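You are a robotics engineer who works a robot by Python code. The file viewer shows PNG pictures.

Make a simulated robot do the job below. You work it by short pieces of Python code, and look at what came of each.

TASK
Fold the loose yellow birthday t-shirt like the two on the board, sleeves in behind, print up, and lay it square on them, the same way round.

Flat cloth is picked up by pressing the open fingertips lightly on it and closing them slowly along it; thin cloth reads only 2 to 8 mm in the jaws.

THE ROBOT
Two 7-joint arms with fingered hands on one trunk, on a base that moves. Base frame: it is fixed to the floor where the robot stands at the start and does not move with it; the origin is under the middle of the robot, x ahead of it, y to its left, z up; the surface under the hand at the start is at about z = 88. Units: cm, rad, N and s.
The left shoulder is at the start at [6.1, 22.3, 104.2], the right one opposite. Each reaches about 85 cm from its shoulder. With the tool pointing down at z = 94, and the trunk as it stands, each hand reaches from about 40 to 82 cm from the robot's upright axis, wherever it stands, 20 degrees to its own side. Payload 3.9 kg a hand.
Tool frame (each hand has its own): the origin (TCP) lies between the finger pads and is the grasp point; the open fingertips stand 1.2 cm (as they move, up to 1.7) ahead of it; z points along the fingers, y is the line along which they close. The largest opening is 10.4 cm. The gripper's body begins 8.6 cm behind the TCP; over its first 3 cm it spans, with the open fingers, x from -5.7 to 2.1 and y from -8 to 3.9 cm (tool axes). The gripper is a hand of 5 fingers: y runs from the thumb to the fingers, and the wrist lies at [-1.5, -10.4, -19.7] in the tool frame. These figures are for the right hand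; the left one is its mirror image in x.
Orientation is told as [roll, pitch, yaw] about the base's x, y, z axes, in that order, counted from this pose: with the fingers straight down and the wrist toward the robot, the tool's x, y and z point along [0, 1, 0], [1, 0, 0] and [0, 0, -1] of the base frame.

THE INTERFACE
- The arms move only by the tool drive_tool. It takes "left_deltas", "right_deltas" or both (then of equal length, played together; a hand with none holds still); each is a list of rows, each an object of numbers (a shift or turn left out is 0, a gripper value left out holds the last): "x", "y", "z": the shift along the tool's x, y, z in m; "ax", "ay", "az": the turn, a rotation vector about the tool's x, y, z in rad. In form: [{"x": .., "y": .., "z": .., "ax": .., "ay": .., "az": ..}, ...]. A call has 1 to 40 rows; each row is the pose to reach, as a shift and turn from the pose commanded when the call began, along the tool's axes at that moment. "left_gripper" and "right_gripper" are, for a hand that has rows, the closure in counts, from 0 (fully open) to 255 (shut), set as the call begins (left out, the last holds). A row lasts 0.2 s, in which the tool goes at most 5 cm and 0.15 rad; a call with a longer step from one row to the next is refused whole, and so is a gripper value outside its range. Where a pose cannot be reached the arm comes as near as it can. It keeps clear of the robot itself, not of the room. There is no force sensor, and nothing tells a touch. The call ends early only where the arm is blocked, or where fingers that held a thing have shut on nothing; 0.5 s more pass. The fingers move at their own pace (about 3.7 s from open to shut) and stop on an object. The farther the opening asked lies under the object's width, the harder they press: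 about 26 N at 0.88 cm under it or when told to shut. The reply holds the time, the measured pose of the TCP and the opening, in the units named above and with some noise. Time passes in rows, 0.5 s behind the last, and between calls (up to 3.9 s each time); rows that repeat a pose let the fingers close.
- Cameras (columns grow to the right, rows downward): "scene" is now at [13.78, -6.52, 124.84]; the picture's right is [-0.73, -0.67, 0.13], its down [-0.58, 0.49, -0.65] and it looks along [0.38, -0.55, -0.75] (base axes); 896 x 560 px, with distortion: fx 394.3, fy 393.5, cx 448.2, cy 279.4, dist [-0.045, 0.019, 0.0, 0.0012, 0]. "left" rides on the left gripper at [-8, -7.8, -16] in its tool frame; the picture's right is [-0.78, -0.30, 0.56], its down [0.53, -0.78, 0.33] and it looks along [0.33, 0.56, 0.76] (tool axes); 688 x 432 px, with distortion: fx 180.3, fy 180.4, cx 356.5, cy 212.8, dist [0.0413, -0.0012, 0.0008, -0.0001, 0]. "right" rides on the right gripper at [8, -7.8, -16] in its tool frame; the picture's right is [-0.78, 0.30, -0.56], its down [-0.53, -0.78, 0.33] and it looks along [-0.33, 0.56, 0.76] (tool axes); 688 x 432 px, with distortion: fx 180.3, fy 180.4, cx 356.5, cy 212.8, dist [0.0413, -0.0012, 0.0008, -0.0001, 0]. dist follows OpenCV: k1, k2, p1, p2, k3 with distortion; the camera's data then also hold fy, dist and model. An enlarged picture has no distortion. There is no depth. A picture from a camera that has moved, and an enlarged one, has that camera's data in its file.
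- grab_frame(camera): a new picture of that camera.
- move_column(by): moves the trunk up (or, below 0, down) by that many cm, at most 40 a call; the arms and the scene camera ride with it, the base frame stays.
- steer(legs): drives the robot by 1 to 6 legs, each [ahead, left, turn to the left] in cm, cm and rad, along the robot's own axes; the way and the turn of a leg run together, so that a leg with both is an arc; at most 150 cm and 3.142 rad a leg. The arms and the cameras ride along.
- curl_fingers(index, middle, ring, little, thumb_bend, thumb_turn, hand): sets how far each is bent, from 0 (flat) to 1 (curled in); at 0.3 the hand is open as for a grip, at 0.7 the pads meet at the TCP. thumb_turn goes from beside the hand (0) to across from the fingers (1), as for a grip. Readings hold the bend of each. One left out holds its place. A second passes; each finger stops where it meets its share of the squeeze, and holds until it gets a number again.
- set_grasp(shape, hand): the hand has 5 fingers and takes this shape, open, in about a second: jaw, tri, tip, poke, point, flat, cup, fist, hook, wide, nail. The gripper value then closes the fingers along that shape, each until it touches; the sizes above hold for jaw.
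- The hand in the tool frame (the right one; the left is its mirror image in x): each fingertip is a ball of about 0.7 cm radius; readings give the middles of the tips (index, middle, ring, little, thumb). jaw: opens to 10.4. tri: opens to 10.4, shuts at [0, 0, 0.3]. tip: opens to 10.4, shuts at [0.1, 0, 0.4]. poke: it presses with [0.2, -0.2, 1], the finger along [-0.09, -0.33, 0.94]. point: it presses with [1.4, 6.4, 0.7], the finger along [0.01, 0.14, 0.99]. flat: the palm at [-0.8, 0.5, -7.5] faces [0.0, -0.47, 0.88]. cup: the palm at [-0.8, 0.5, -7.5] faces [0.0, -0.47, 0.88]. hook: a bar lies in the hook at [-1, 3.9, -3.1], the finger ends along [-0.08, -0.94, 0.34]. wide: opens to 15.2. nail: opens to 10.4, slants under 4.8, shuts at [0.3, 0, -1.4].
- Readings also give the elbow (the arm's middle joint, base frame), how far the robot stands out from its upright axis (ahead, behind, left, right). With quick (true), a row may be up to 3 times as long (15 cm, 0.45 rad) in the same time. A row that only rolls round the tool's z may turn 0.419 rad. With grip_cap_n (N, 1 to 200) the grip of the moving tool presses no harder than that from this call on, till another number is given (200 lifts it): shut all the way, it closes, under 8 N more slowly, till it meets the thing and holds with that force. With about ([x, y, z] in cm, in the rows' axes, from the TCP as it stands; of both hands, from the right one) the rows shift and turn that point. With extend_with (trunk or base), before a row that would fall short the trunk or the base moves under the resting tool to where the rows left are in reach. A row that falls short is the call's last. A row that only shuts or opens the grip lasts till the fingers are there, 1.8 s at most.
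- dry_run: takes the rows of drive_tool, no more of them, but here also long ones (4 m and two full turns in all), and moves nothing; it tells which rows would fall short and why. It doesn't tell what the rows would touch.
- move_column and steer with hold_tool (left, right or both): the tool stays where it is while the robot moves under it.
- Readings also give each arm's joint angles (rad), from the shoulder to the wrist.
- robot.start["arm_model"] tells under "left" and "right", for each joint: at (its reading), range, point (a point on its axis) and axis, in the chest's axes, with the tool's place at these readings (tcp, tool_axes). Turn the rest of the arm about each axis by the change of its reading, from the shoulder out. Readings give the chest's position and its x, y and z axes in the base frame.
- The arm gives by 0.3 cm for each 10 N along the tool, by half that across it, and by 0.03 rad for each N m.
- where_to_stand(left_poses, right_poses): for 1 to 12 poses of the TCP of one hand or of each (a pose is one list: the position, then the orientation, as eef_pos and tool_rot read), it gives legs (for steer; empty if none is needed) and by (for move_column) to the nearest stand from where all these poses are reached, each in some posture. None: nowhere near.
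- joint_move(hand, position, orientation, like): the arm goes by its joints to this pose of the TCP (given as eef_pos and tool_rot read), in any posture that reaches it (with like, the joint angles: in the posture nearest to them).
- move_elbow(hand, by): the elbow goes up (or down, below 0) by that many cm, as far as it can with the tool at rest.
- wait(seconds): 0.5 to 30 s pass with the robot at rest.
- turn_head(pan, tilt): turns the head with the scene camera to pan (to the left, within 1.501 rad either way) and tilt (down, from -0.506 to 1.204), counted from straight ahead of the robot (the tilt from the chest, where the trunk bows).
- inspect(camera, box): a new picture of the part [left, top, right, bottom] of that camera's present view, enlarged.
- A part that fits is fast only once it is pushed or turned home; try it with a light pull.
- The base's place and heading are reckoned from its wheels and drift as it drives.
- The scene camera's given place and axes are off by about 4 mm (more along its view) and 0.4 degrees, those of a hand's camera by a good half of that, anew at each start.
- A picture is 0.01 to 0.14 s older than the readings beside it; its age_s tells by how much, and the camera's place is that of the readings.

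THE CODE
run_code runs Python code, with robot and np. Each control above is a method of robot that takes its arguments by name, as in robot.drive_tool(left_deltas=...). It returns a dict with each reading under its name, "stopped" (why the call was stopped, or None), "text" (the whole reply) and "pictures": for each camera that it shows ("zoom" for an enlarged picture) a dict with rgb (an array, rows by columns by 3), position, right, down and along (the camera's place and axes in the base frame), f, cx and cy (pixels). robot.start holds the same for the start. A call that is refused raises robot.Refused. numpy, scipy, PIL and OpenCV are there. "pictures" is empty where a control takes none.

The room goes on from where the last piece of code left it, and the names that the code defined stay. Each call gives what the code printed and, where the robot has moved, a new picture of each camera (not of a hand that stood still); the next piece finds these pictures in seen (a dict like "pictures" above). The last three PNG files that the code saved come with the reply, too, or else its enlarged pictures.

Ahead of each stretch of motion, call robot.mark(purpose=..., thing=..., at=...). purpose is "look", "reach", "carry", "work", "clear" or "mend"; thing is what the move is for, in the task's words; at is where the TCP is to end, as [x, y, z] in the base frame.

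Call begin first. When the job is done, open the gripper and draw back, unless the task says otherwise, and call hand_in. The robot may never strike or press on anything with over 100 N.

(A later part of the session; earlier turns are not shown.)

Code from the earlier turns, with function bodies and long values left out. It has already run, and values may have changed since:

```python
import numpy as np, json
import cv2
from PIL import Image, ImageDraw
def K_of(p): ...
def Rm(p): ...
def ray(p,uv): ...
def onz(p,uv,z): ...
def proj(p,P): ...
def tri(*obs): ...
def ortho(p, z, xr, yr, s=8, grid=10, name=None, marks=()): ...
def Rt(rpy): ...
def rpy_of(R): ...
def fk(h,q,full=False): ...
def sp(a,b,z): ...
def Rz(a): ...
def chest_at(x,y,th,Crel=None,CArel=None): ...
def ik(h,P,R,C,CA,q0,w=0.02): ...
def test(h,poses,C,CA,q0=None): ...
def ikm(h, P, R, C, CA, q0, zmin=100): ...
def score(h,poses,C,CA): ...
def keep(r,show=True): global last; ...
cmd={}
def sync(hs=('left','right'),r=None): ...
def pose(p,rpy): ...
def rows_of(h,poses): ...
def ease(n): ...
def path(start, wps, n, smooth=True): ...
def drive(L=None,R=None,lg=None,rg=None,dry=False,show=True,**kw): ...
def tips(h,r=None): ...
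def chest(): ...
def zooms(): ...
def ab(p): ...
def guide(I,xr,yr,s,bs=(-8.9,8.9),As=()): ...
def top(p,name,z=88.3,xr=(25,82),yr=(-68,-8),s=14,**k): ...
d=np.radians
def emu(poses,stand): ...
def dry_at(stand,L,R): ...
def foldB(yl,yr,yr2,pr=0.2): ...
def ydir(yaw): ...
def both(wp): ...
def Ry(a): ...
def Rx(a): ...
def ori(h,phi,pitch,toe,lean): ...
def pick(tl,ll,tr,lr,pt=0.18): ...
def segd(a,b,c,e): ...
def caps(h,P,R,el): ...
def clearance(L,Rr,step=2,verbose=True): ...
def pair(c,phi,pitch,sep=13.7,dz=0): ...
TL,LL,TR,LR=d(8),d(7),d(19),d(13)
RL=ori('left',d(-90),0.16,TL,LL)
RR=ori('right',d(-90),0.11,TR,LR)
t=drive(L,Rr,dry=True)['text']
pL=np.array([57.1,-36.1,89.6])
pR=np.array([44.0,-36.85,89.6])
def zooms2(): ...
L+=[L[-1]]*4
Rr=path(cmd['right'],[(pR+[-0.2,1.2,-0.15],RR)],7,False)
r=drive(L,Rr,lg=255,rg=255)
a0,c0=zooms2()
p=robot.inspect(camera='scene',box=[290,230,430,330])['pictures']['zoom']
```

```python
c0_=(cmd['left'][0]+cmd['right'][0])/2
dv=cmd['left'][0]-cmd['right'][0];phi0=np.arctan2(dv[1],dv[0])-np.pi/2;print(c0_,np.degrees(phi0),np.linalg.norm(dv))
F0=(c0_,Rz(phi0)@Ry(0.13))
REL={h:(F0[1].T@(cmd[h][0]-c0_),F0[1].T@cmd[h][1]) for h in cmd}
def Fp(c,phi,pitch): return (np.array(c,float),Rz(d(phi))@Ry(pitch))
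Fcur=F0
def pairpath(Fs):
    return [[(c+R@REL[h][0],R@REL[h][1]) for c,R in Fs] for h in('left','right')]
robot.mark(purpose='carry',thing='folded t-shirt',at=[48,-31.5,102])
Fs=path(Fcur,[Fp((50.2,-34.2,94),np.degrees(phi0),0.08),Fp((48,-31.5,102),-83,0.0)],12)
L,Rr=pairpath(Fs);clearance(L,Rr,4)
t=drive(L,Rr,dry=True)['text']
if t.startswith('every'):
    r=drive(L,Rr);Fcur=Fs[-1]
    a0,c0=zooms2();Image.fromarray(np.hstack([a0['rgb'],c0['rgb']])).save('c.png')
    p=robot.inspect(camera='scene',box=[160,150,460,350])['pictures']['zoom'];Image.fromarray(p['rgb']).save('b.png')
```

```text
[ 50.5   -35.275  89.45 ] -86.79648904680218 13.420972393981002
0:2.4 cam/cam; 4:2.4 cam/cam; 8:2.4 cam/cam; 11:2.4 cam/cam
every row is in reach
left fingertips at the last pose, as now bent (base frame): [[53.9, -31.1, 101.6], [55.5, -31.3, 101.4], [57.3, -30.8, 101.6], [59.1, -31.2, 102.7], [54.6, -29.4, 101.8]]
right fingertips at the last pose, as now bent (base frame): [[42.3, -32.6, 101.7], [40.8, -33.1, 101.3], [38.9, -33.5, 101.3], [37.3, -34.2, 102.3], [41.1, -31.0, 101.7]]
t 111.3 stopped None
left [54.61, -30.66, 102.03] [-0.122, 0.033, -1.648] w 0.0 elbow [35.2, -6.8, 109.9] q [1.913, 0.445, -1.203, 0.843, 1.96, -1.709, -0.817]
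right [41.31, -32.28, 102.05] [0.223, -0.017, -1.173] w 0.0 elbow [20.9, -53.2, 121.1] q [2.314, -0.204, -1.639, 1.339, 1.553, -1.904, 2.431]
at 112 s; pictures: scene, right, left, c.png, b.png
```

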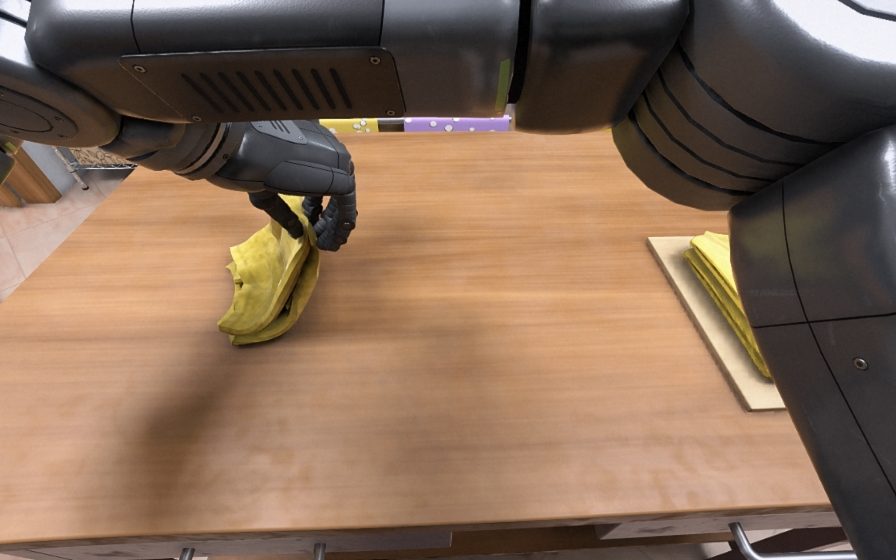

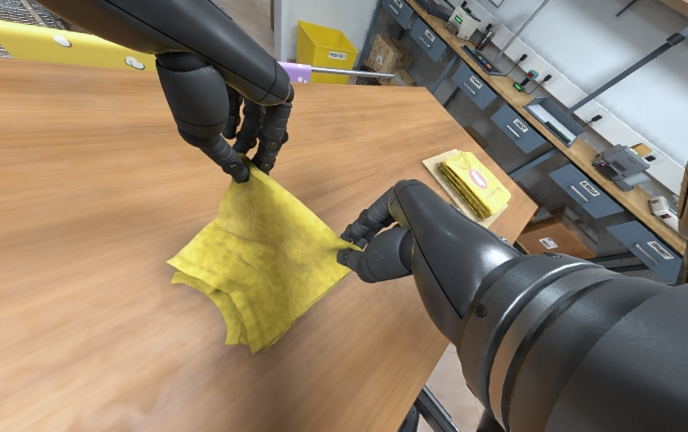

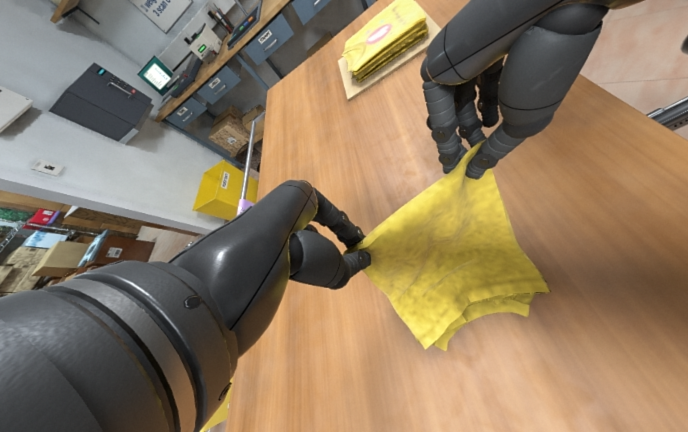

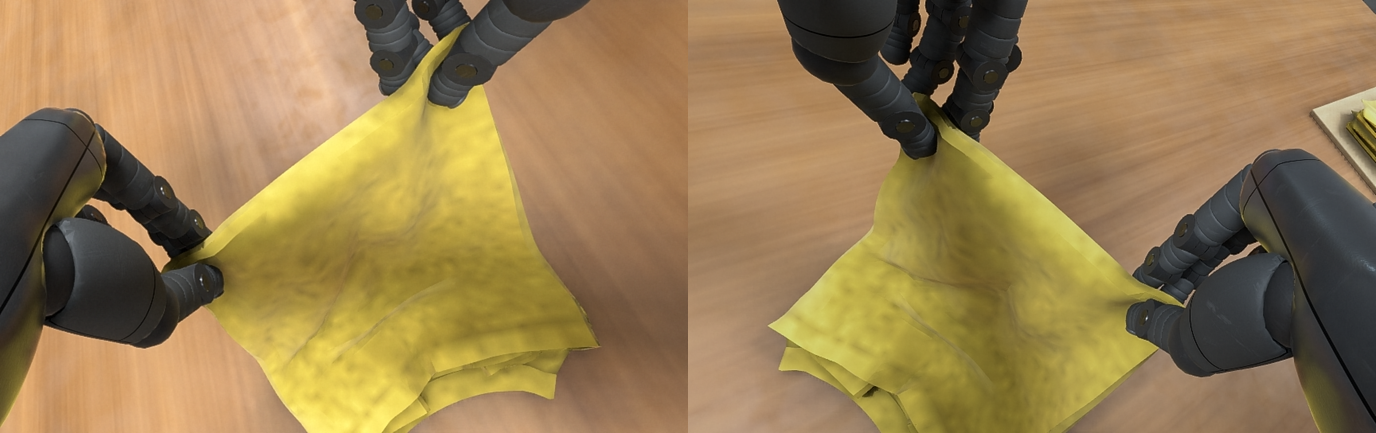

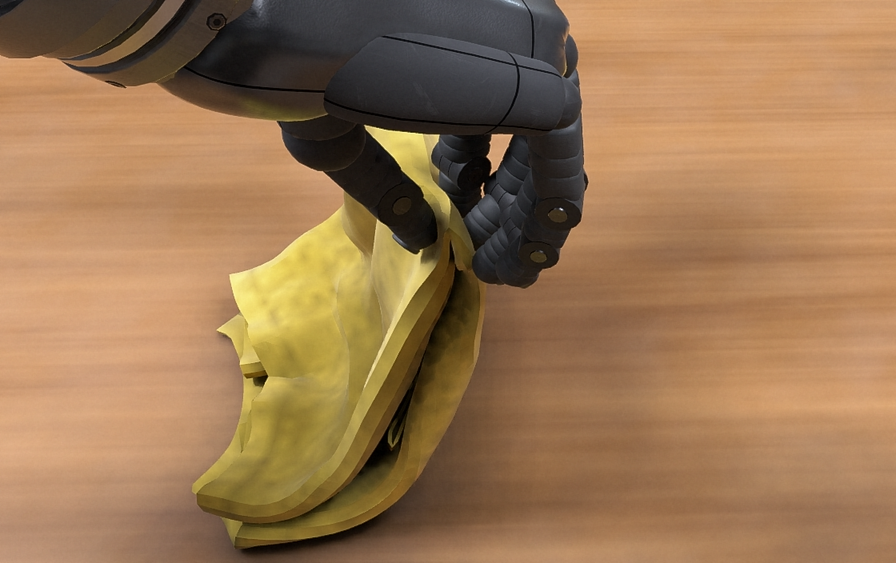

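```python
robot.mark(purpose='carry',thing='folded t-shirt',at=[45,-45,116.5])
Fs=path(Fcur,[Fp((47.5,-32.5,109),-75,-0.15),Fp((46.5,-38,114.5),-48,-0.3),Fp((45,-45,116.5),-13.5,-0.4)],22)
L,Rr=pairpath(Fs);clearance(L,Rr,4)
t=drive(L,Rr,dry=True)['text']
if t.startswith('every'):
    r=drive(L,Rr);Fcur=Fs[-1]
    p=robot.inspect(camera='scene',box=[280,60,620,330])['pictures']['zoom'];Image.fromarray(p['rgb']).save('b.png')
```

```text
0:2.4 cam/cam; 4:2.4 cam/cam; 8:2.4 cam/cam; 12:2.4 cam/cam; 16:2.4 cam/cam; 20:2.4 cam/cam; 21:2.4 cam/cam
every row is in reach
left fingertips at the last pose, as now bent (base frame): [[46.9, -39.3, 116.2], [47.4, -38.1, 116.2], [47.8, -36.0, 116.3], [48.3, -34.4, 117.5], [45.6, -38.1, 115.8]]
right fingertips at the last pose, as now bent (base frame): [[44.1, -50.7, 116.4], [44.2, -52.4, 116.2], [43.9, -54.3, 116.2], [43.6, -56.0, 117.4], [42.5, -51.4, 115.7]]
t 116.4 stopped None
left [46.48, -38.58, 116.49] [-0.042, -0.365, -0.445] w 0.0 elbow [30.4, -1.3, 119.4] q [2.302, 0.59, -1.377, 1.766, 1.288, -1.389, 1.042]
right [43.45, -51.7, 116.54] [0.113, -0.408, 0.066] w 0.0 elbow [9.3, -79.2, 119.4] q [2.356, 0.695, -1.48, 1.798, 1.386, -1.157, 0.976]
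at 117 s; pictures: scene, right, left, b.png
```

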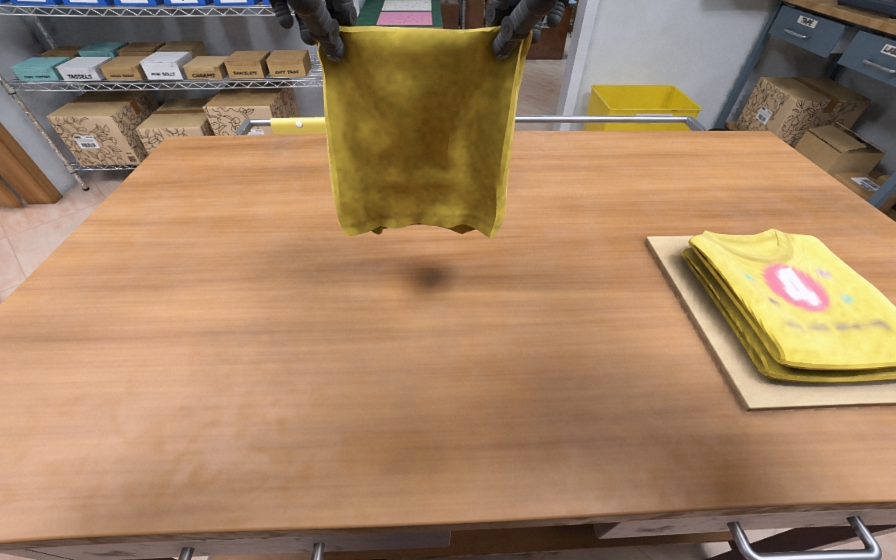

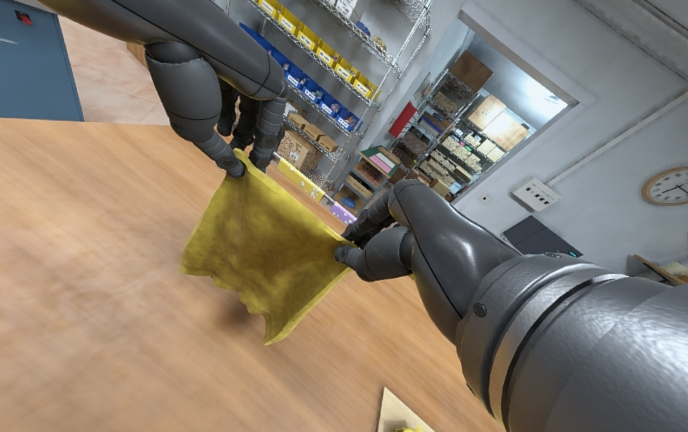

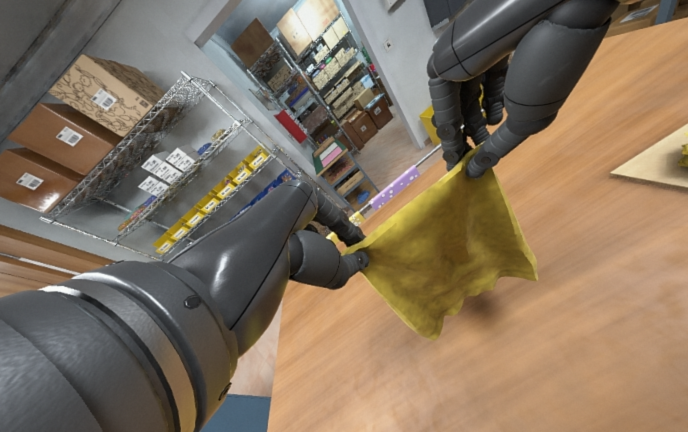

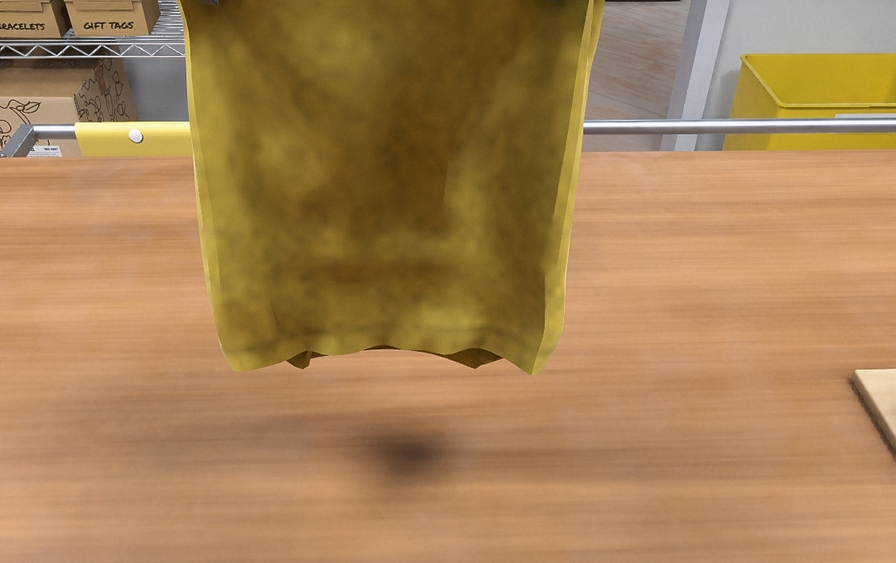

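```python
P4=dict(seen)
print('L corner',tri((p,(236,371)),(P4['right'],(183,270)),(P4['left'],(434,339))))
print('R corner',tri((p,(534,374)),(P4['right'],(267,344)),(P4['left'],(537,279))))
print('tipL',tri((p,(303,367)),(P4['left'],(462,310))), 'tipR',tri((p,(477,366)),(P4['right'],(245,311))))
Xl,_=tri((p,(236,371)),(P4['right'],(183,270)),(P4['left'],(434,339)))
if Xl[2]>94:
    robot.mark(purpose='carry',thing='folded t-shirt',at=[31.5,-69.5,116.5])
    r=keep(robot.steer(legs=[[-7,-27,0.0]]));print(r['robot x, y, heading']);sync()
    zs=robot.inspect(camera='scene',box=[400,170,720,390])['pictures']['zoom']
```

```text
L corner (array([ 43.27124693, -35.74669924,  97.83742721]), [0.17, 0.05, 0.16])
R corner (array([ 39.29325644, -50.69750621,  97.48542735]), [0.15, 0.2, 0.05])
tipL (array([ 43.00869723, -40.31069248,  97.62951736]), [1.26, 1.26]) tipR (array([ 40.70296134, -46.7578068 ,  98.3005898 ]), [1.32, 1.32])
t 119.5 stopped None
left [33.42, -62.91, 116.49] [-0.037, -0.363, -0.442] w 0.0 elbow [17.1, -25.8, 119.4] q [2.302, 0.588, -1.377, 1.763, 1.288, -1.391, 1.037]
right [30.44, -76.04, 116.56] [0.115, -0.408, 0.072] w 0.0 elbow [-3.4, -103.7, 119.5] q [2.356, 0.695, -1.48, 1.799, 1.386, -1.157, 0.977]
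[-20.94, -56.6, -0.231]
at 120 s; pictures: scene, right, left, 179_zoom.png
```

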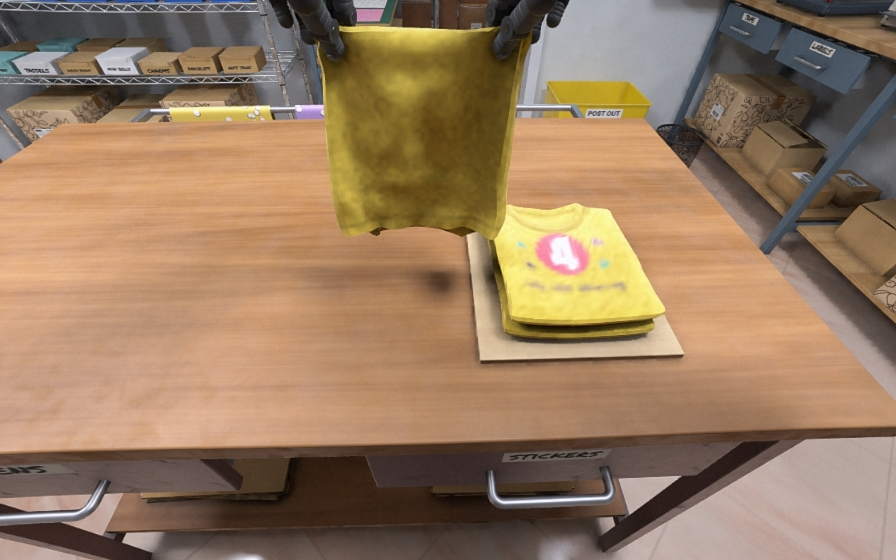

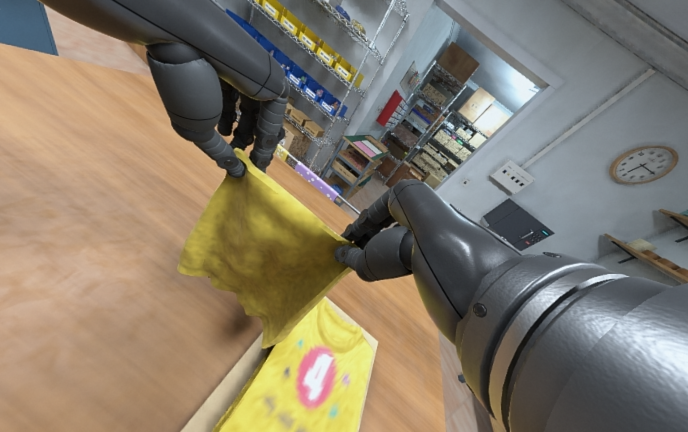

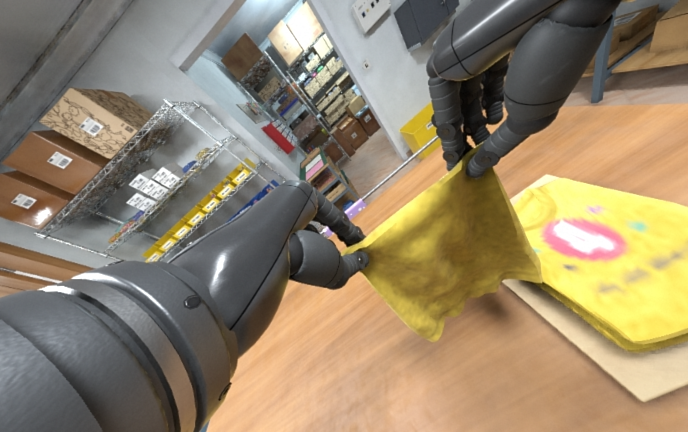

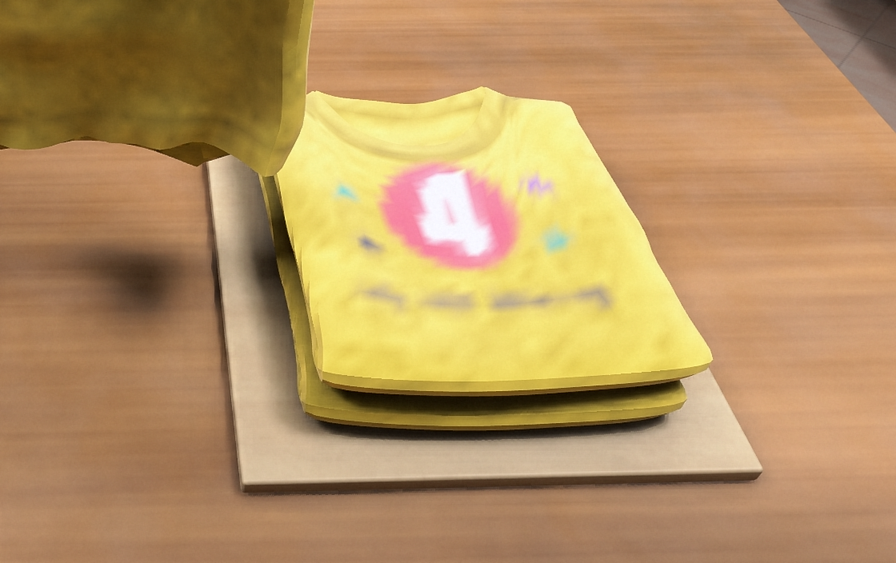

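```python
P5=dict(seen)
zl=robot.inspect(camera='left',box=[480,150,688,410])['pictures']['zoom']
zr=robot.inspect(camera='right',box=[200,280,400,432])['pictures']['zoom']
def topS(p,z,name=None,marks=(),s=18): return ortho(p,z,(5,50),(-105,-65),s=s,grid=5,name=name,marks=marks)
A=topS(zs,92.2);B=topS(zl,92.2);Cc=topS(zr,92.2)
A.save('a.png');B.save('b.png');Cc.save('c.png')
print(zs['position'],zl['position'],zr['position'])
```

```text
[ -4.32 -61.11 125.27] [ 18.5  -63.95 128.76] [ 16.23 -70.69 128.86]
at 120 s; pictures: a.png, b.png, c.png
```

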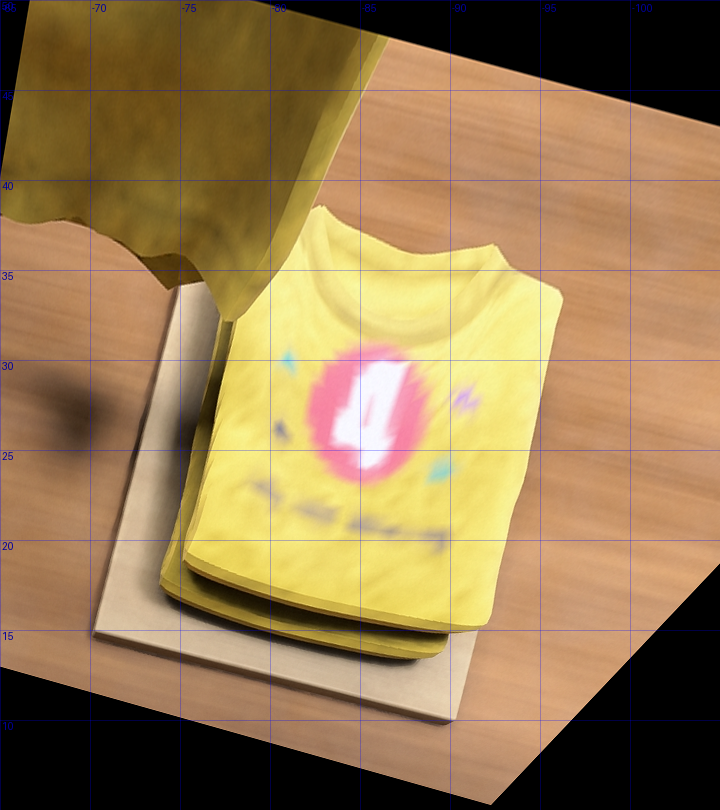

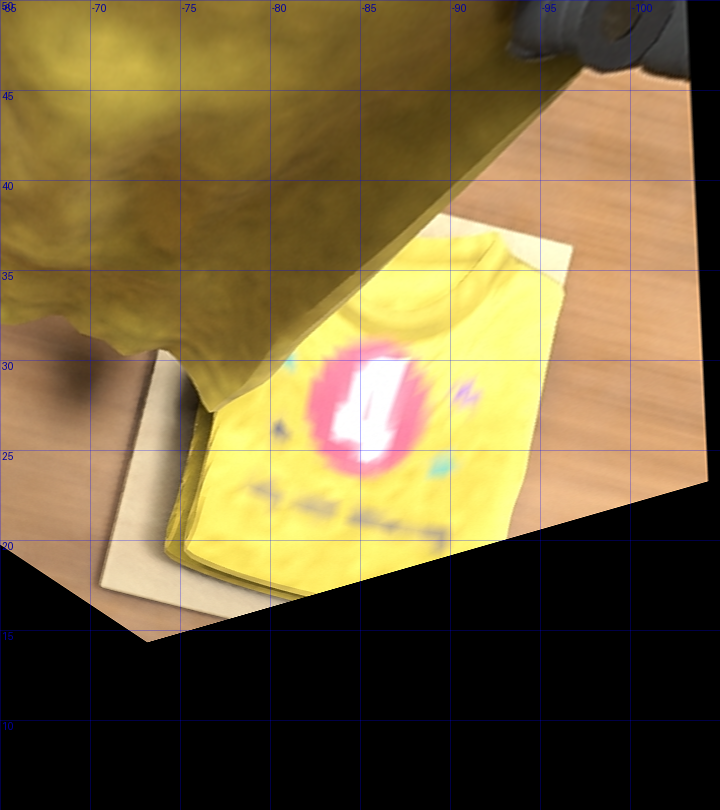

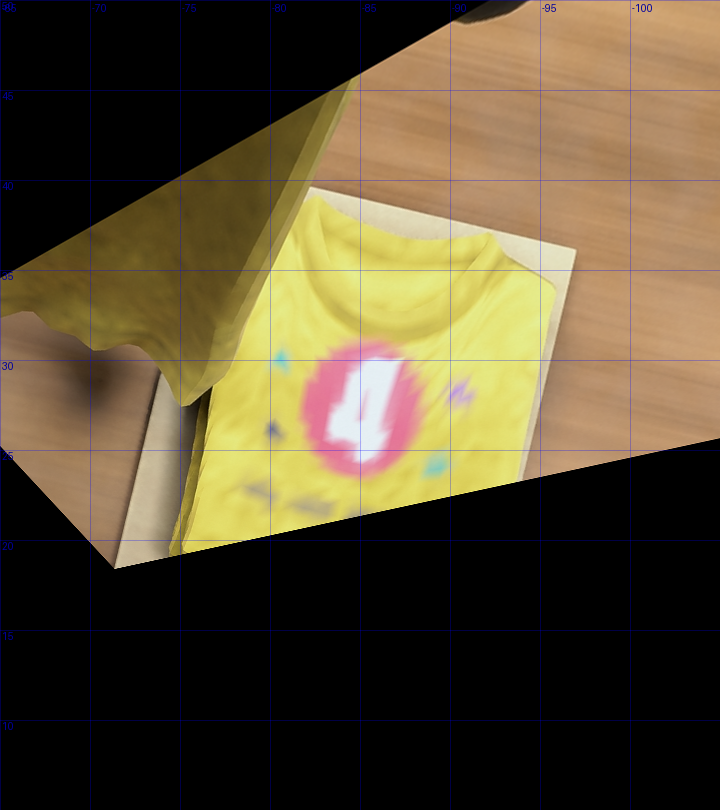

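```python
c1=(cmd['left'][0]+cmd['right'][0])/2;dv=cmd['left'][0]-cmd['right'][0];ph1=np.arctan2(dv[1],dv[0])-np.pi/2
print(c1,np.degrees(ph1),np.linalg.norm(dv))
Fcur=(c1,Rz(ph1)@Ry(-0.4))
CS=np.array([27.5,-85.65]);PH=d(-12);DU=np.array([np.cos(PH),np.sin(PH)]);DV=np.array([-np.sin(PH),np.cos(PH)])
def uv(p): q=np.array(p[:2])-CS; return np.array([q@DU,q@DV,p[2]]).round(2)
def FS(u,v,z,pitch,phi=-12.5,roll=0): return (np.array([*(CS+u*DU+v*DV),z]),Rz(d(phi))@Rx(d(roll))@Ry(pitch))
print(uv(c1))
Fa=path(Fcur,[FS(10.5,5,115.5,-0.45,-12.5,-1),FS(13.6,-0.3,112.3,-0.5,-12,-1.8)],18)
Fb=path(Fa[-1],[FS(13,-0.3,110.6,-0.5,-12,-1.8),FS(9.5,-0.3,109.5,-0.5,-12,-1.8),FS(5,-0.2,107.3,-0.5,-12.3,-1.5),FS(0,-0.1,103.6,-0.5,-12.7,-1),FS(-4,0,99.7,-0.5,-13,-0.5),FS(-7,0,96.5,-0.5,-13.2),FS(-8.8,0,94.6,-0.5,-13.2)],20)
L,Rr=pairpath(Fa+Fb);clearance(L,Rr,6)
t=drive(L,Rr,dry=True)['text']
if t.startswith('every'):
    robot.mark(purpose='carry',thing='folded t-shirt',at=list(Fa[-1][0]))
    L,Rr=pairpath(Fa);r=drive(L,Rr);Fcur=Fa[-1]
    zs=robot.inspect(camera='scene',box=[440,120,720,360])['pictures']['zoom'];Image.fromarray(zs['rgb']).save('a.png')
    zl=robot.inspect(camera='left',box=[370,220,600,400])['pictures']['zoom']
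    zr=robot.inspect(camera='right',box=[115,220,345,400])['pictures']['zoom']
    Image.fromarray(zl['rgb']).save('b.png');Image.fromarray(zr['rgb']).save('c.png')
```

```text
[ 31.93  -69.475 116.525] -12.787290097399973 13.464107842705369
[  0.97  16.74 116.52]
0:2.4 cam/cam; 6:2.4 cam/cam; 12:2.4 cam/cam; 18:2.4 cam/cam; 24:2.4 cam/cam; 30:2.4 cam/cam; 36:2.4 cam/cam; 37:2.4 cam/cam
every row is in reach
left fingertips at the last pose, as now bent (base frame): [[20.9, -78.0, 94.4], [21.6, -76.9, 94.3], [21.9, -74.7, 94.5], [22.1, -73.1, 95.7], [19.7, -76.6, 93.8]]
right fingertips at the last pose, as now bent (base frame): [[18.1, -89.4, 94.5], [18.2, -91.1, 94.3], [17.8, -92.9, 94.3], [17.5, -94.6, 95.5], [16.6, -89.6, 93.7]]
t 124.3 stopped None
left [42.17, -82.2, 112.02] [-0.047, -0.461, -0.415] w 0.0 elbow [19.1, -43.9, 117.6] q [2.166, 0.038, -1.515, 1.141, 1.016, -1.134, 1.082]
right [39.36, -95.3, 112.47] [0.04, -0.49, 0.119] w 0.0 elbow [-5.3, -107.9, 112.7] q [2.129, 0.88, -1.478, 1.436, 1.503, -0.871, 0.311]
at 126 s; pictures: scene, right, left, a.png, b.png, c.png
```

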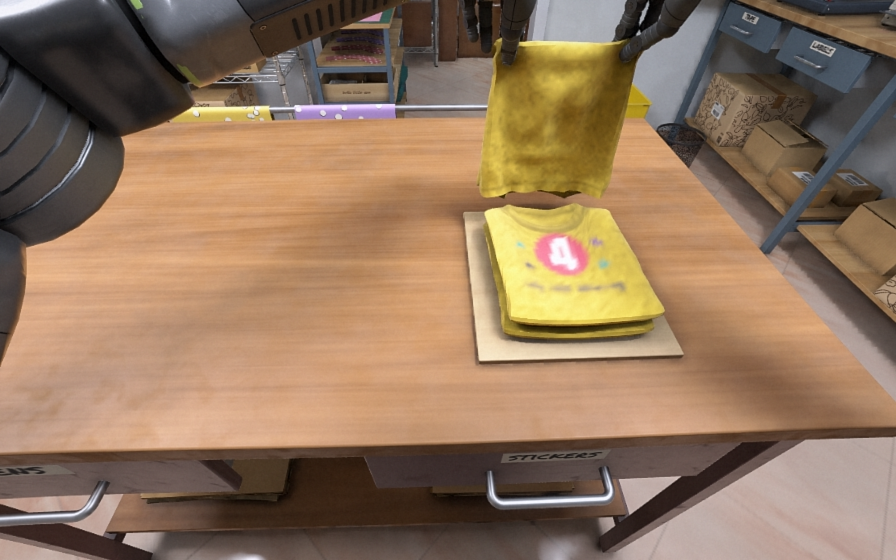

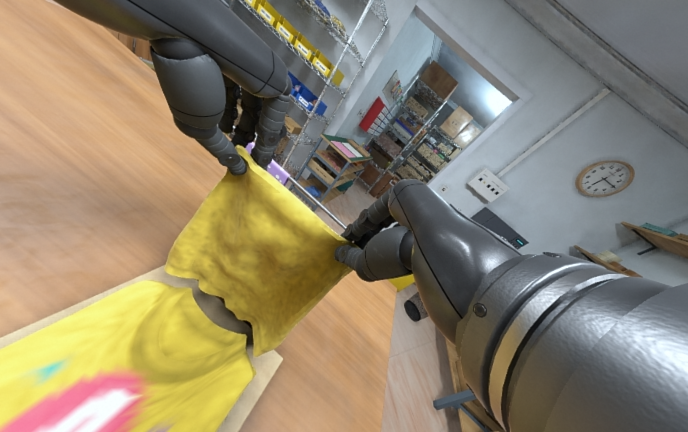

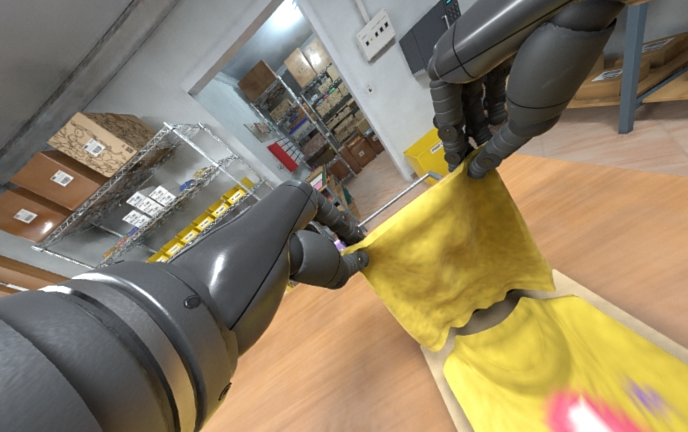

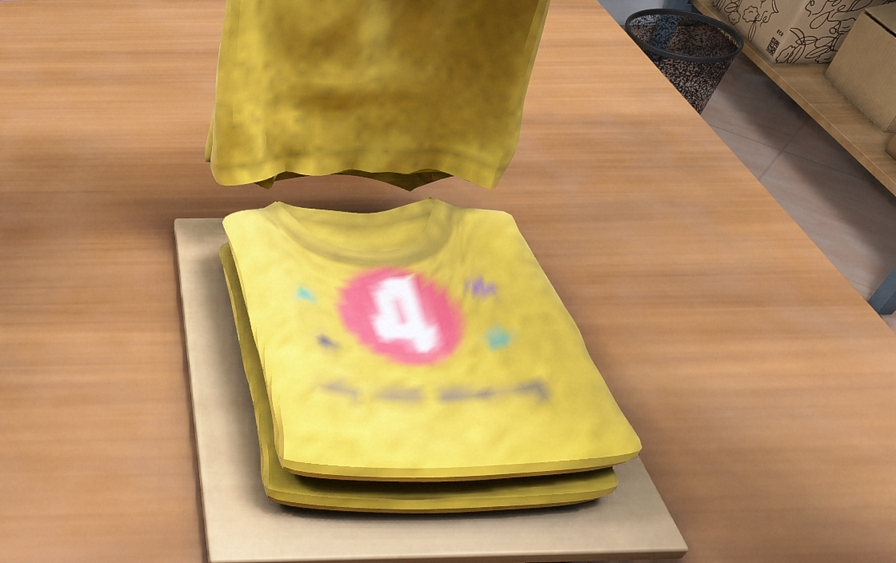

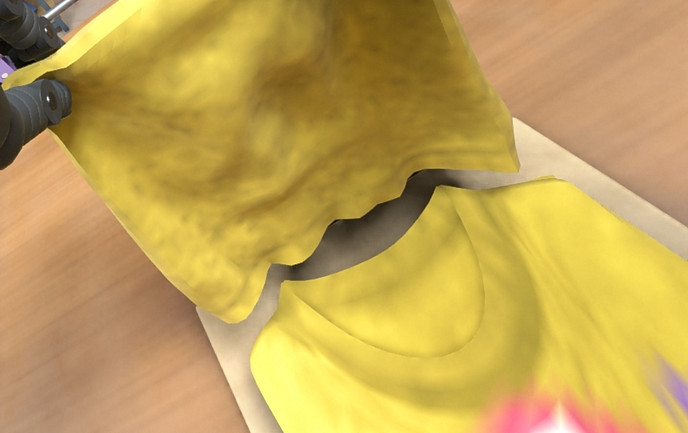

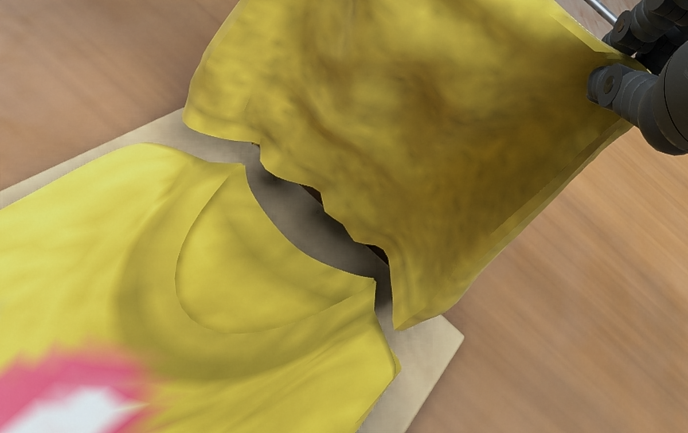

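```python
for n,o in [('hem L',[(zs,(222,185)),(zl,(232,323)),(zr,(190,127))]),('hem R',[(zs,(493,188)),(zl,(520,171)),(zr,(395,330))]),
 ('ref tipL',[(zs,(276,202)),(zl,(282,280)),(zr,(244,164))]),('ref tipR',[(zs,(432,198)),(zl,(438,185)),(zr,(375,279))]),
 ('ref shR',[(zs,(510,212)),(zl,(555,177)),(zr,(398,360))]),('ref shL',[(zs,(226,215)),(zl,(252,352)),(zr,(148,143))]),
 ('my tipR',[(zs,(410,190)),(zr,(386,262))]),('cyanL',[(zs,(304,294)),(seen['right'],(47,372))]),('purple',[(zs,(482,288)),(seen['left'],(645,398))])]:
    X,e=tri(*o);print(n,uv(X),e)
```

```text
hem L [10.28  8.41 93.35] [0.2, 0.11, 0.22]
hem R [ 8.95 -7.47 93.81] [0.44, 0.03, 0.46]
ref tipL [11.16  5.07 91.75] [0.29, 0.12, 0.26]
ref tipR [11.03 -4.91 91.73] [0.36, 0.08, 0.35]
ref shR [ 8.64 -8.76 92.24] [0.58, 0.0, 0.58]
ref shL [ 8.9   8.55 92.49] [0.2, 0.15, 0.25]
my tipR [12.48 -4.38 91.11] [0.04, 0.04]
cyanL [ 1.09  5.34 92.64] [0.19, 0.19]
purple [ 1.53 -4.96 92.04] [0.2, 0.2]
at 126 s; pictures: none, as the robot has not moved
```

```python
robot.mark(purpose='carry',thing='folded t-shirt',at=list(FS(2,-0.3,105.2,0)[0]))
Fb=path(Fcur,[FS(13.4,-0.7,110.7,-0.5,-12,-1.8),FS(9.8,-0.7,109.6,-0.52,-12,-1.8),FS(5.5,-0.5,107.6,-0.55,-12.3,-1.5),FS(2,-0.3,105.2,-0.55,-12.5,-1.2)],14)
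L,Rr=pairpath(Fb);r=drive(L,Rr);Fcur=Fb[-1]
zs=robot.inspect(camera='scene',box=[440,100,720,360])['pictures']['zoom'];Image.fromarray(zs['rgb']).save('a.png')
zl=robot.inspect(camera='left',box=[330,150,620,400])['pictures']['zoom']
zr=robot.inspect(camera='right',box=[95,150,385,400])['pictures']['zoom']
Image.fromarray(zl['rgb']).save('b.png');Image.fromarray(zr['rgb']).save('c.png')
```

```text
t 129.0 stopped None
left [30.86, -79.83, 105.05] [-0.026, -0.513, -0.433] w 0.0 elbow [20.1, -40.1, 116.9] q [2.147, 0.161, -1.578, 1.754, 0.812, -1.372, 1.527]
right [27.98, -92.91, 105.36] [0.038, -0.546, 0.119] w 0.0 elbow [-15.7, -112.2, 107.9] q [2.039, 1.25, -1.473, 2.049, 1.218, -0.803, 0.67]
at 129 s; pictures: scene, right, left, a.png, b.png, c.png
```

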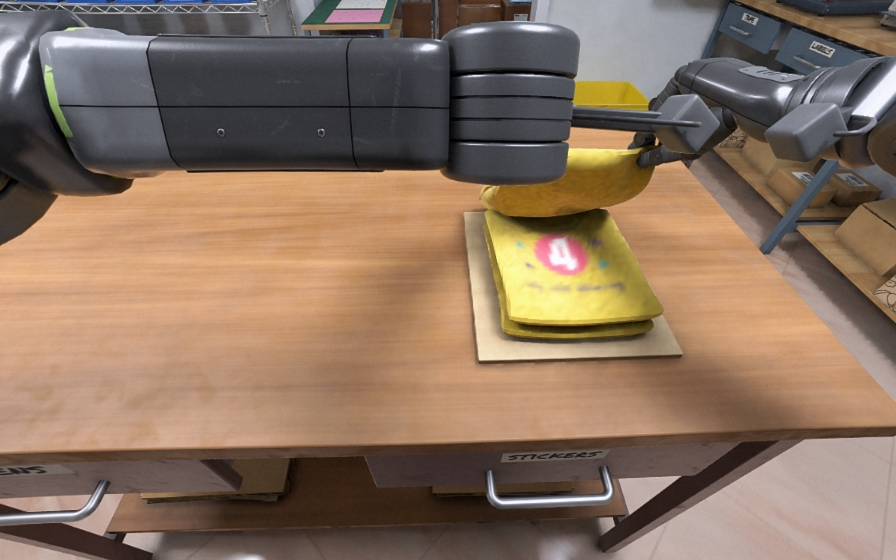

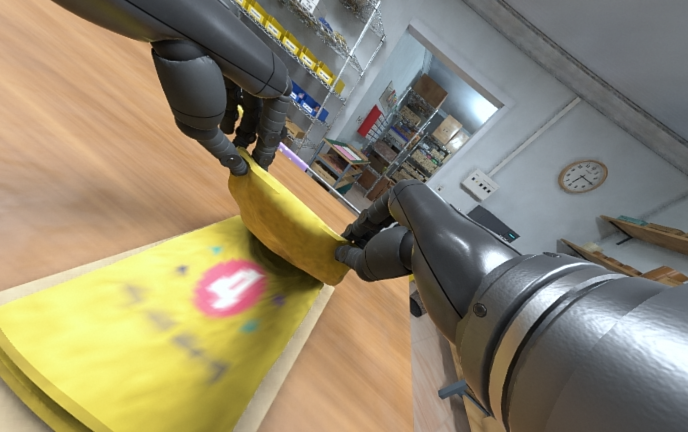

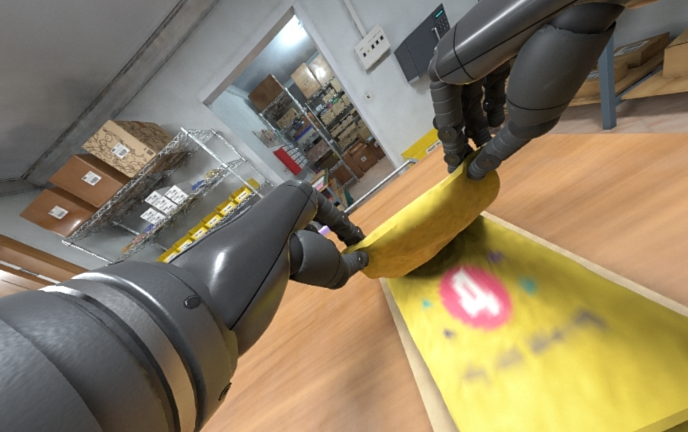

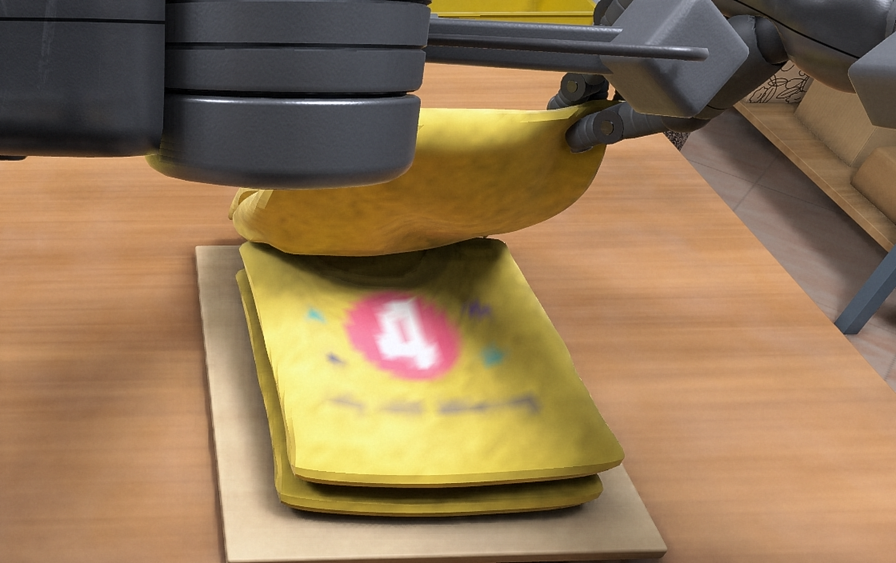

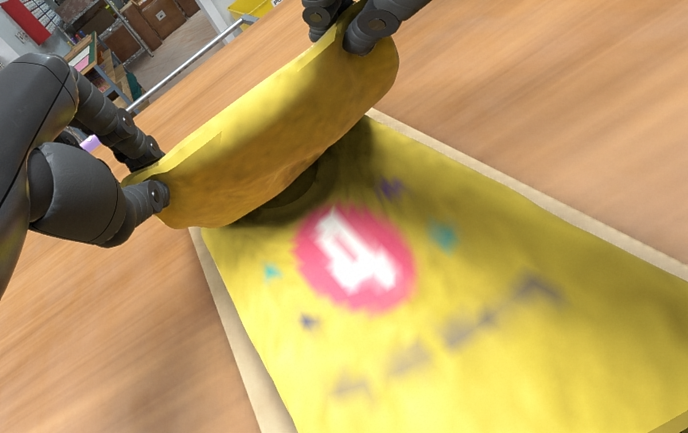

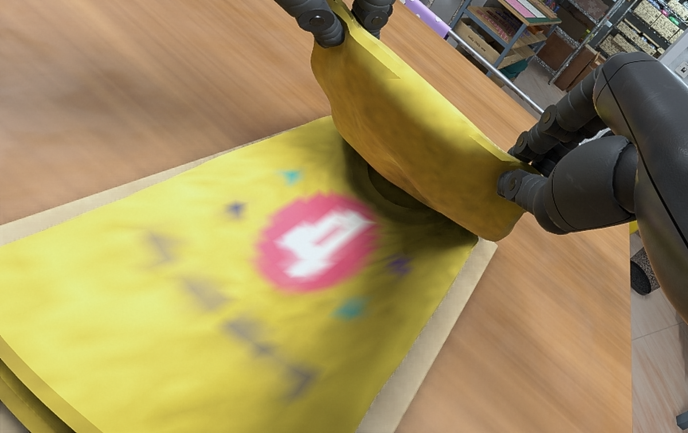

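```python
robot.mark(purpose='carry',thing='folded t-shirt',at=list(FS(-8,0,95.2,0)[0]))
Fb=path(Fcur,[FS(-1.5,-0.2,102.2,-0.55,-12.7,-0.8),FS(-5,0,98.6,-0.52,-12.8,-0.3),FS(-8.0,0,95.2,-0.5,-12.8,0)],14)
L,Rr=pairpath(Fb);r=drive(L,Rr);Fcur=Fb[-1]
zs=robot.inspect(camera='scene',box=[440,130,720,370])['pictures']['zoom'];Image.fromarray(zs['rgb']).save('a.png')
zl=robot.inspect(camera='left',box=[270,90,560,320])['pictures']['zoom']
zr=robot.inspect(camera='right',box=[155,90,445,320])['pictures']['zoom']
Image.fromarray(zl['rgb']).save('b.png');Image.fromarray(zr['rgb']).save('c.png')
```

```text
t 132.5 stopped None
left [21.27, -77.43, 95.32] [-0.014, -0.461, -0.442] w 0.0 elbow [20.8, -42.3, 114.2] q [2.068, 0.099, -1.67, 2.084, 0.73, -1.606, 1.84]
right [18.25, -90.51, 95.26] [0.077, -0.508, 0.091] w 0.0 elbow [-24.8, -112.3, 104.5] q [1.864, 1.546, -1.543, 2.45, 0.911, -0.716, 0.932]
at 133 s; pictures: scene, right, left, a.png, b.png, c.png
```

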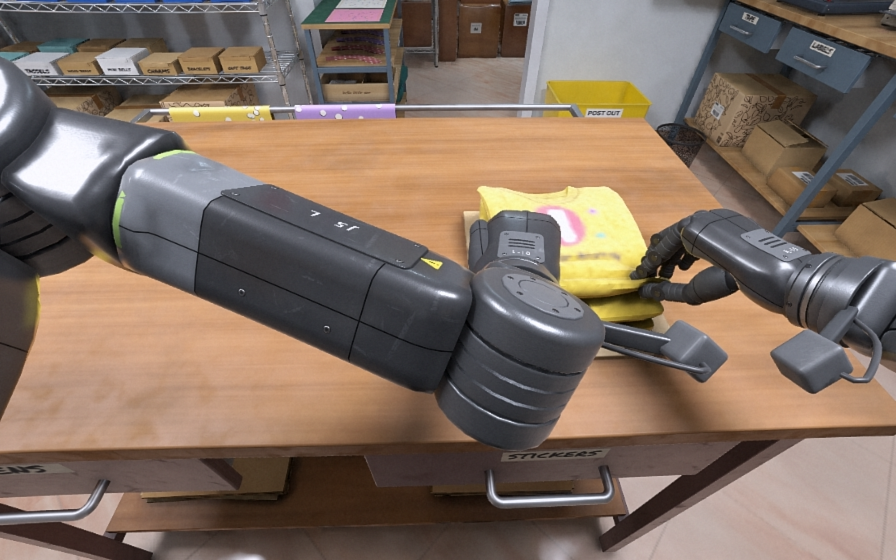

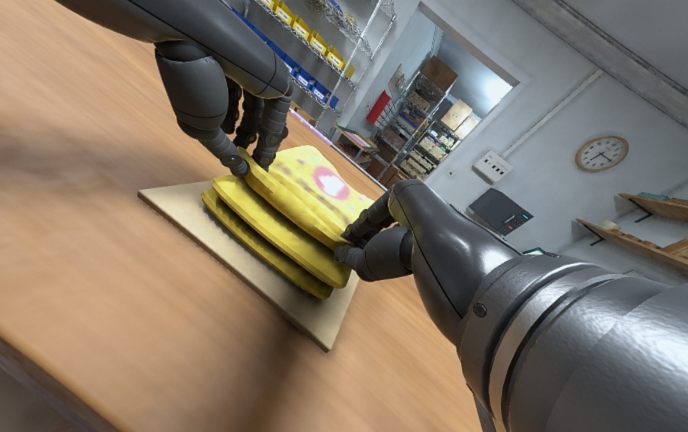

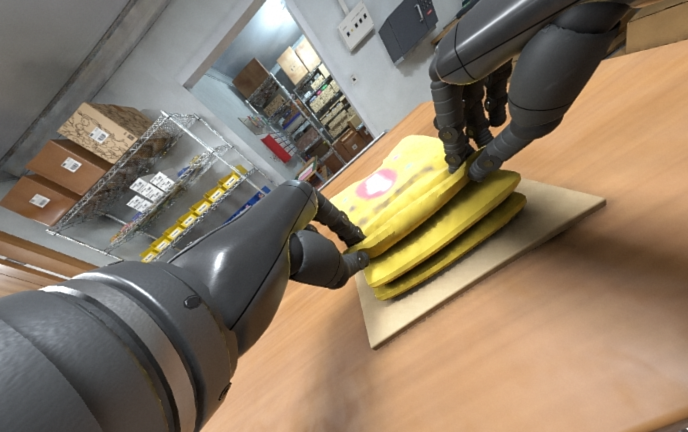

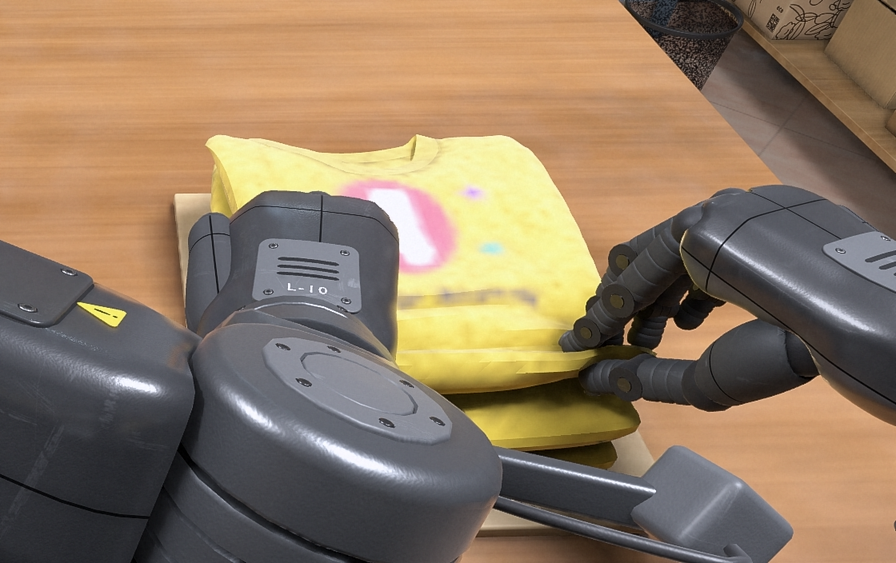

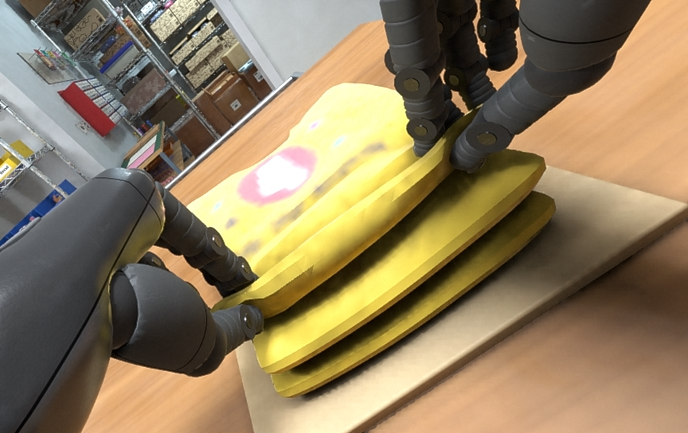

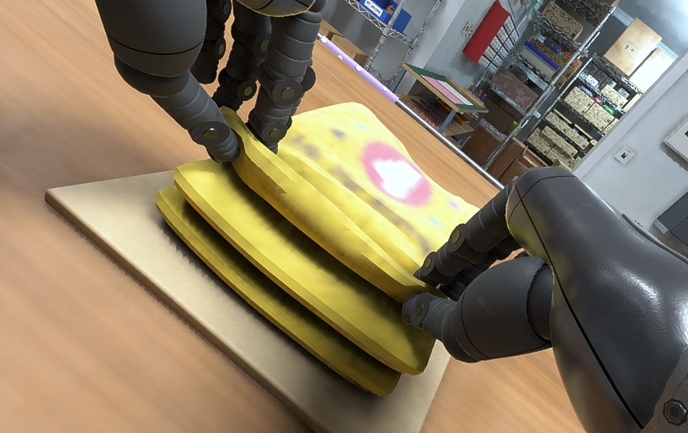

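```python
for n,o in [('cyanR',[(zs,(491,248)),(zl,(336,141)),(zr,(436,229))]),('purple',[(zs,(473,191)),(zl,(314,126)),(zr,(454,207))]),('tipR',[(zs,(417,135)),(zl,(291,129))]),('shR',[(zs,(512,138)),(zl,(340,84))]),('darkL',[(zl,(232,222)),(zr,(337,134))]),('shL',[(zs,(214,136)),(zr,(355,103))])]:
    X,e=tri(*o);print(n,uv(X),e)
for n,q in [('cyanR',(24.0,-89.3)),('purple',(27.9,-90.7)),('darkL',(26.1,-80.4))]: print('ref',n,uv([*q,92.1]))
def orthoS(p,z,s=22,ur=(-16,16),vr=(-15,15)):
    us=np.arange(ur[1],ur[0],-1/s);vs=np.arange(vr[1],vr[0],-1/s);Uu,Vv=np.meshgrid(us,vs,indexing='ij')
    XY=CS+Uu[...,None]*DU+Vv[...,None]*DV
    q=proj(p,np.c_[XY.reshape(-1,2),np.full(Uu.size,z)]).reshape(Uu.shape+(2,)).astype(np.float32)
    I=Image.fromarray(cv2.remap(np.ascontiguousarray(p['rgb']),q[...,0],q[...,1],cv2.INTER_CUBIC));D=ImageDraw.Draw(I,'RGBA')
    f=lambda u,v:((vr[1]-v)*s,(ur[1]-u)*s)
    for k in range(-15,16,5):
        D.line([f(k,-15),f(k,15)],fill=(0,0,255,50));D.line([f(-16,k),f(16,k)],fill=(0,0,255,50));D.text(f(k,15),str(k),fill=(0,0,160));D.text(f(16,k),str(k),fill=(0,0,160))
    ref=[(-10.2,8.6),(-11.1,0),(-10.5,-8.9),(8.7,-8.8),(11.05,-4.9),(9.8,0),(11.1,5.05),(8.9,8.6),(-10.2,8.6)]
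    D.line([f(*x) for x in ref],fill=(255,0,0,200))
    return I
Image.fromarray(np.hstack([np.array(orthoS(zs,95.0)),np.array(orthoS(P5['scene'],92.1))])).save('a.png')
```

```text
cyanR [-0.89 -3.91 95.19] [0.09, 0.34, 0.26]
purple [ 2.89 -3.99 95.91] [0.1, 0.05, 0.13]
tipR [11.73 -4.   93.92] [0.03, 0.03]
shR [10.45 -9.78 94.42] [0.3, 0.3]
darkL [-2.76  5.18 96.71] [0.08, 0.08]
shL [ 8.12  9.7  96.11] [0.48, 0.48]
ref cyanR [-2.66 -4.3  92.1 ]
ref purple [ 1.44 -4.86 92.1 ]
ref darkL [-2.46  4.84 92.1 ]
at 133 s; pictures: a.png
```

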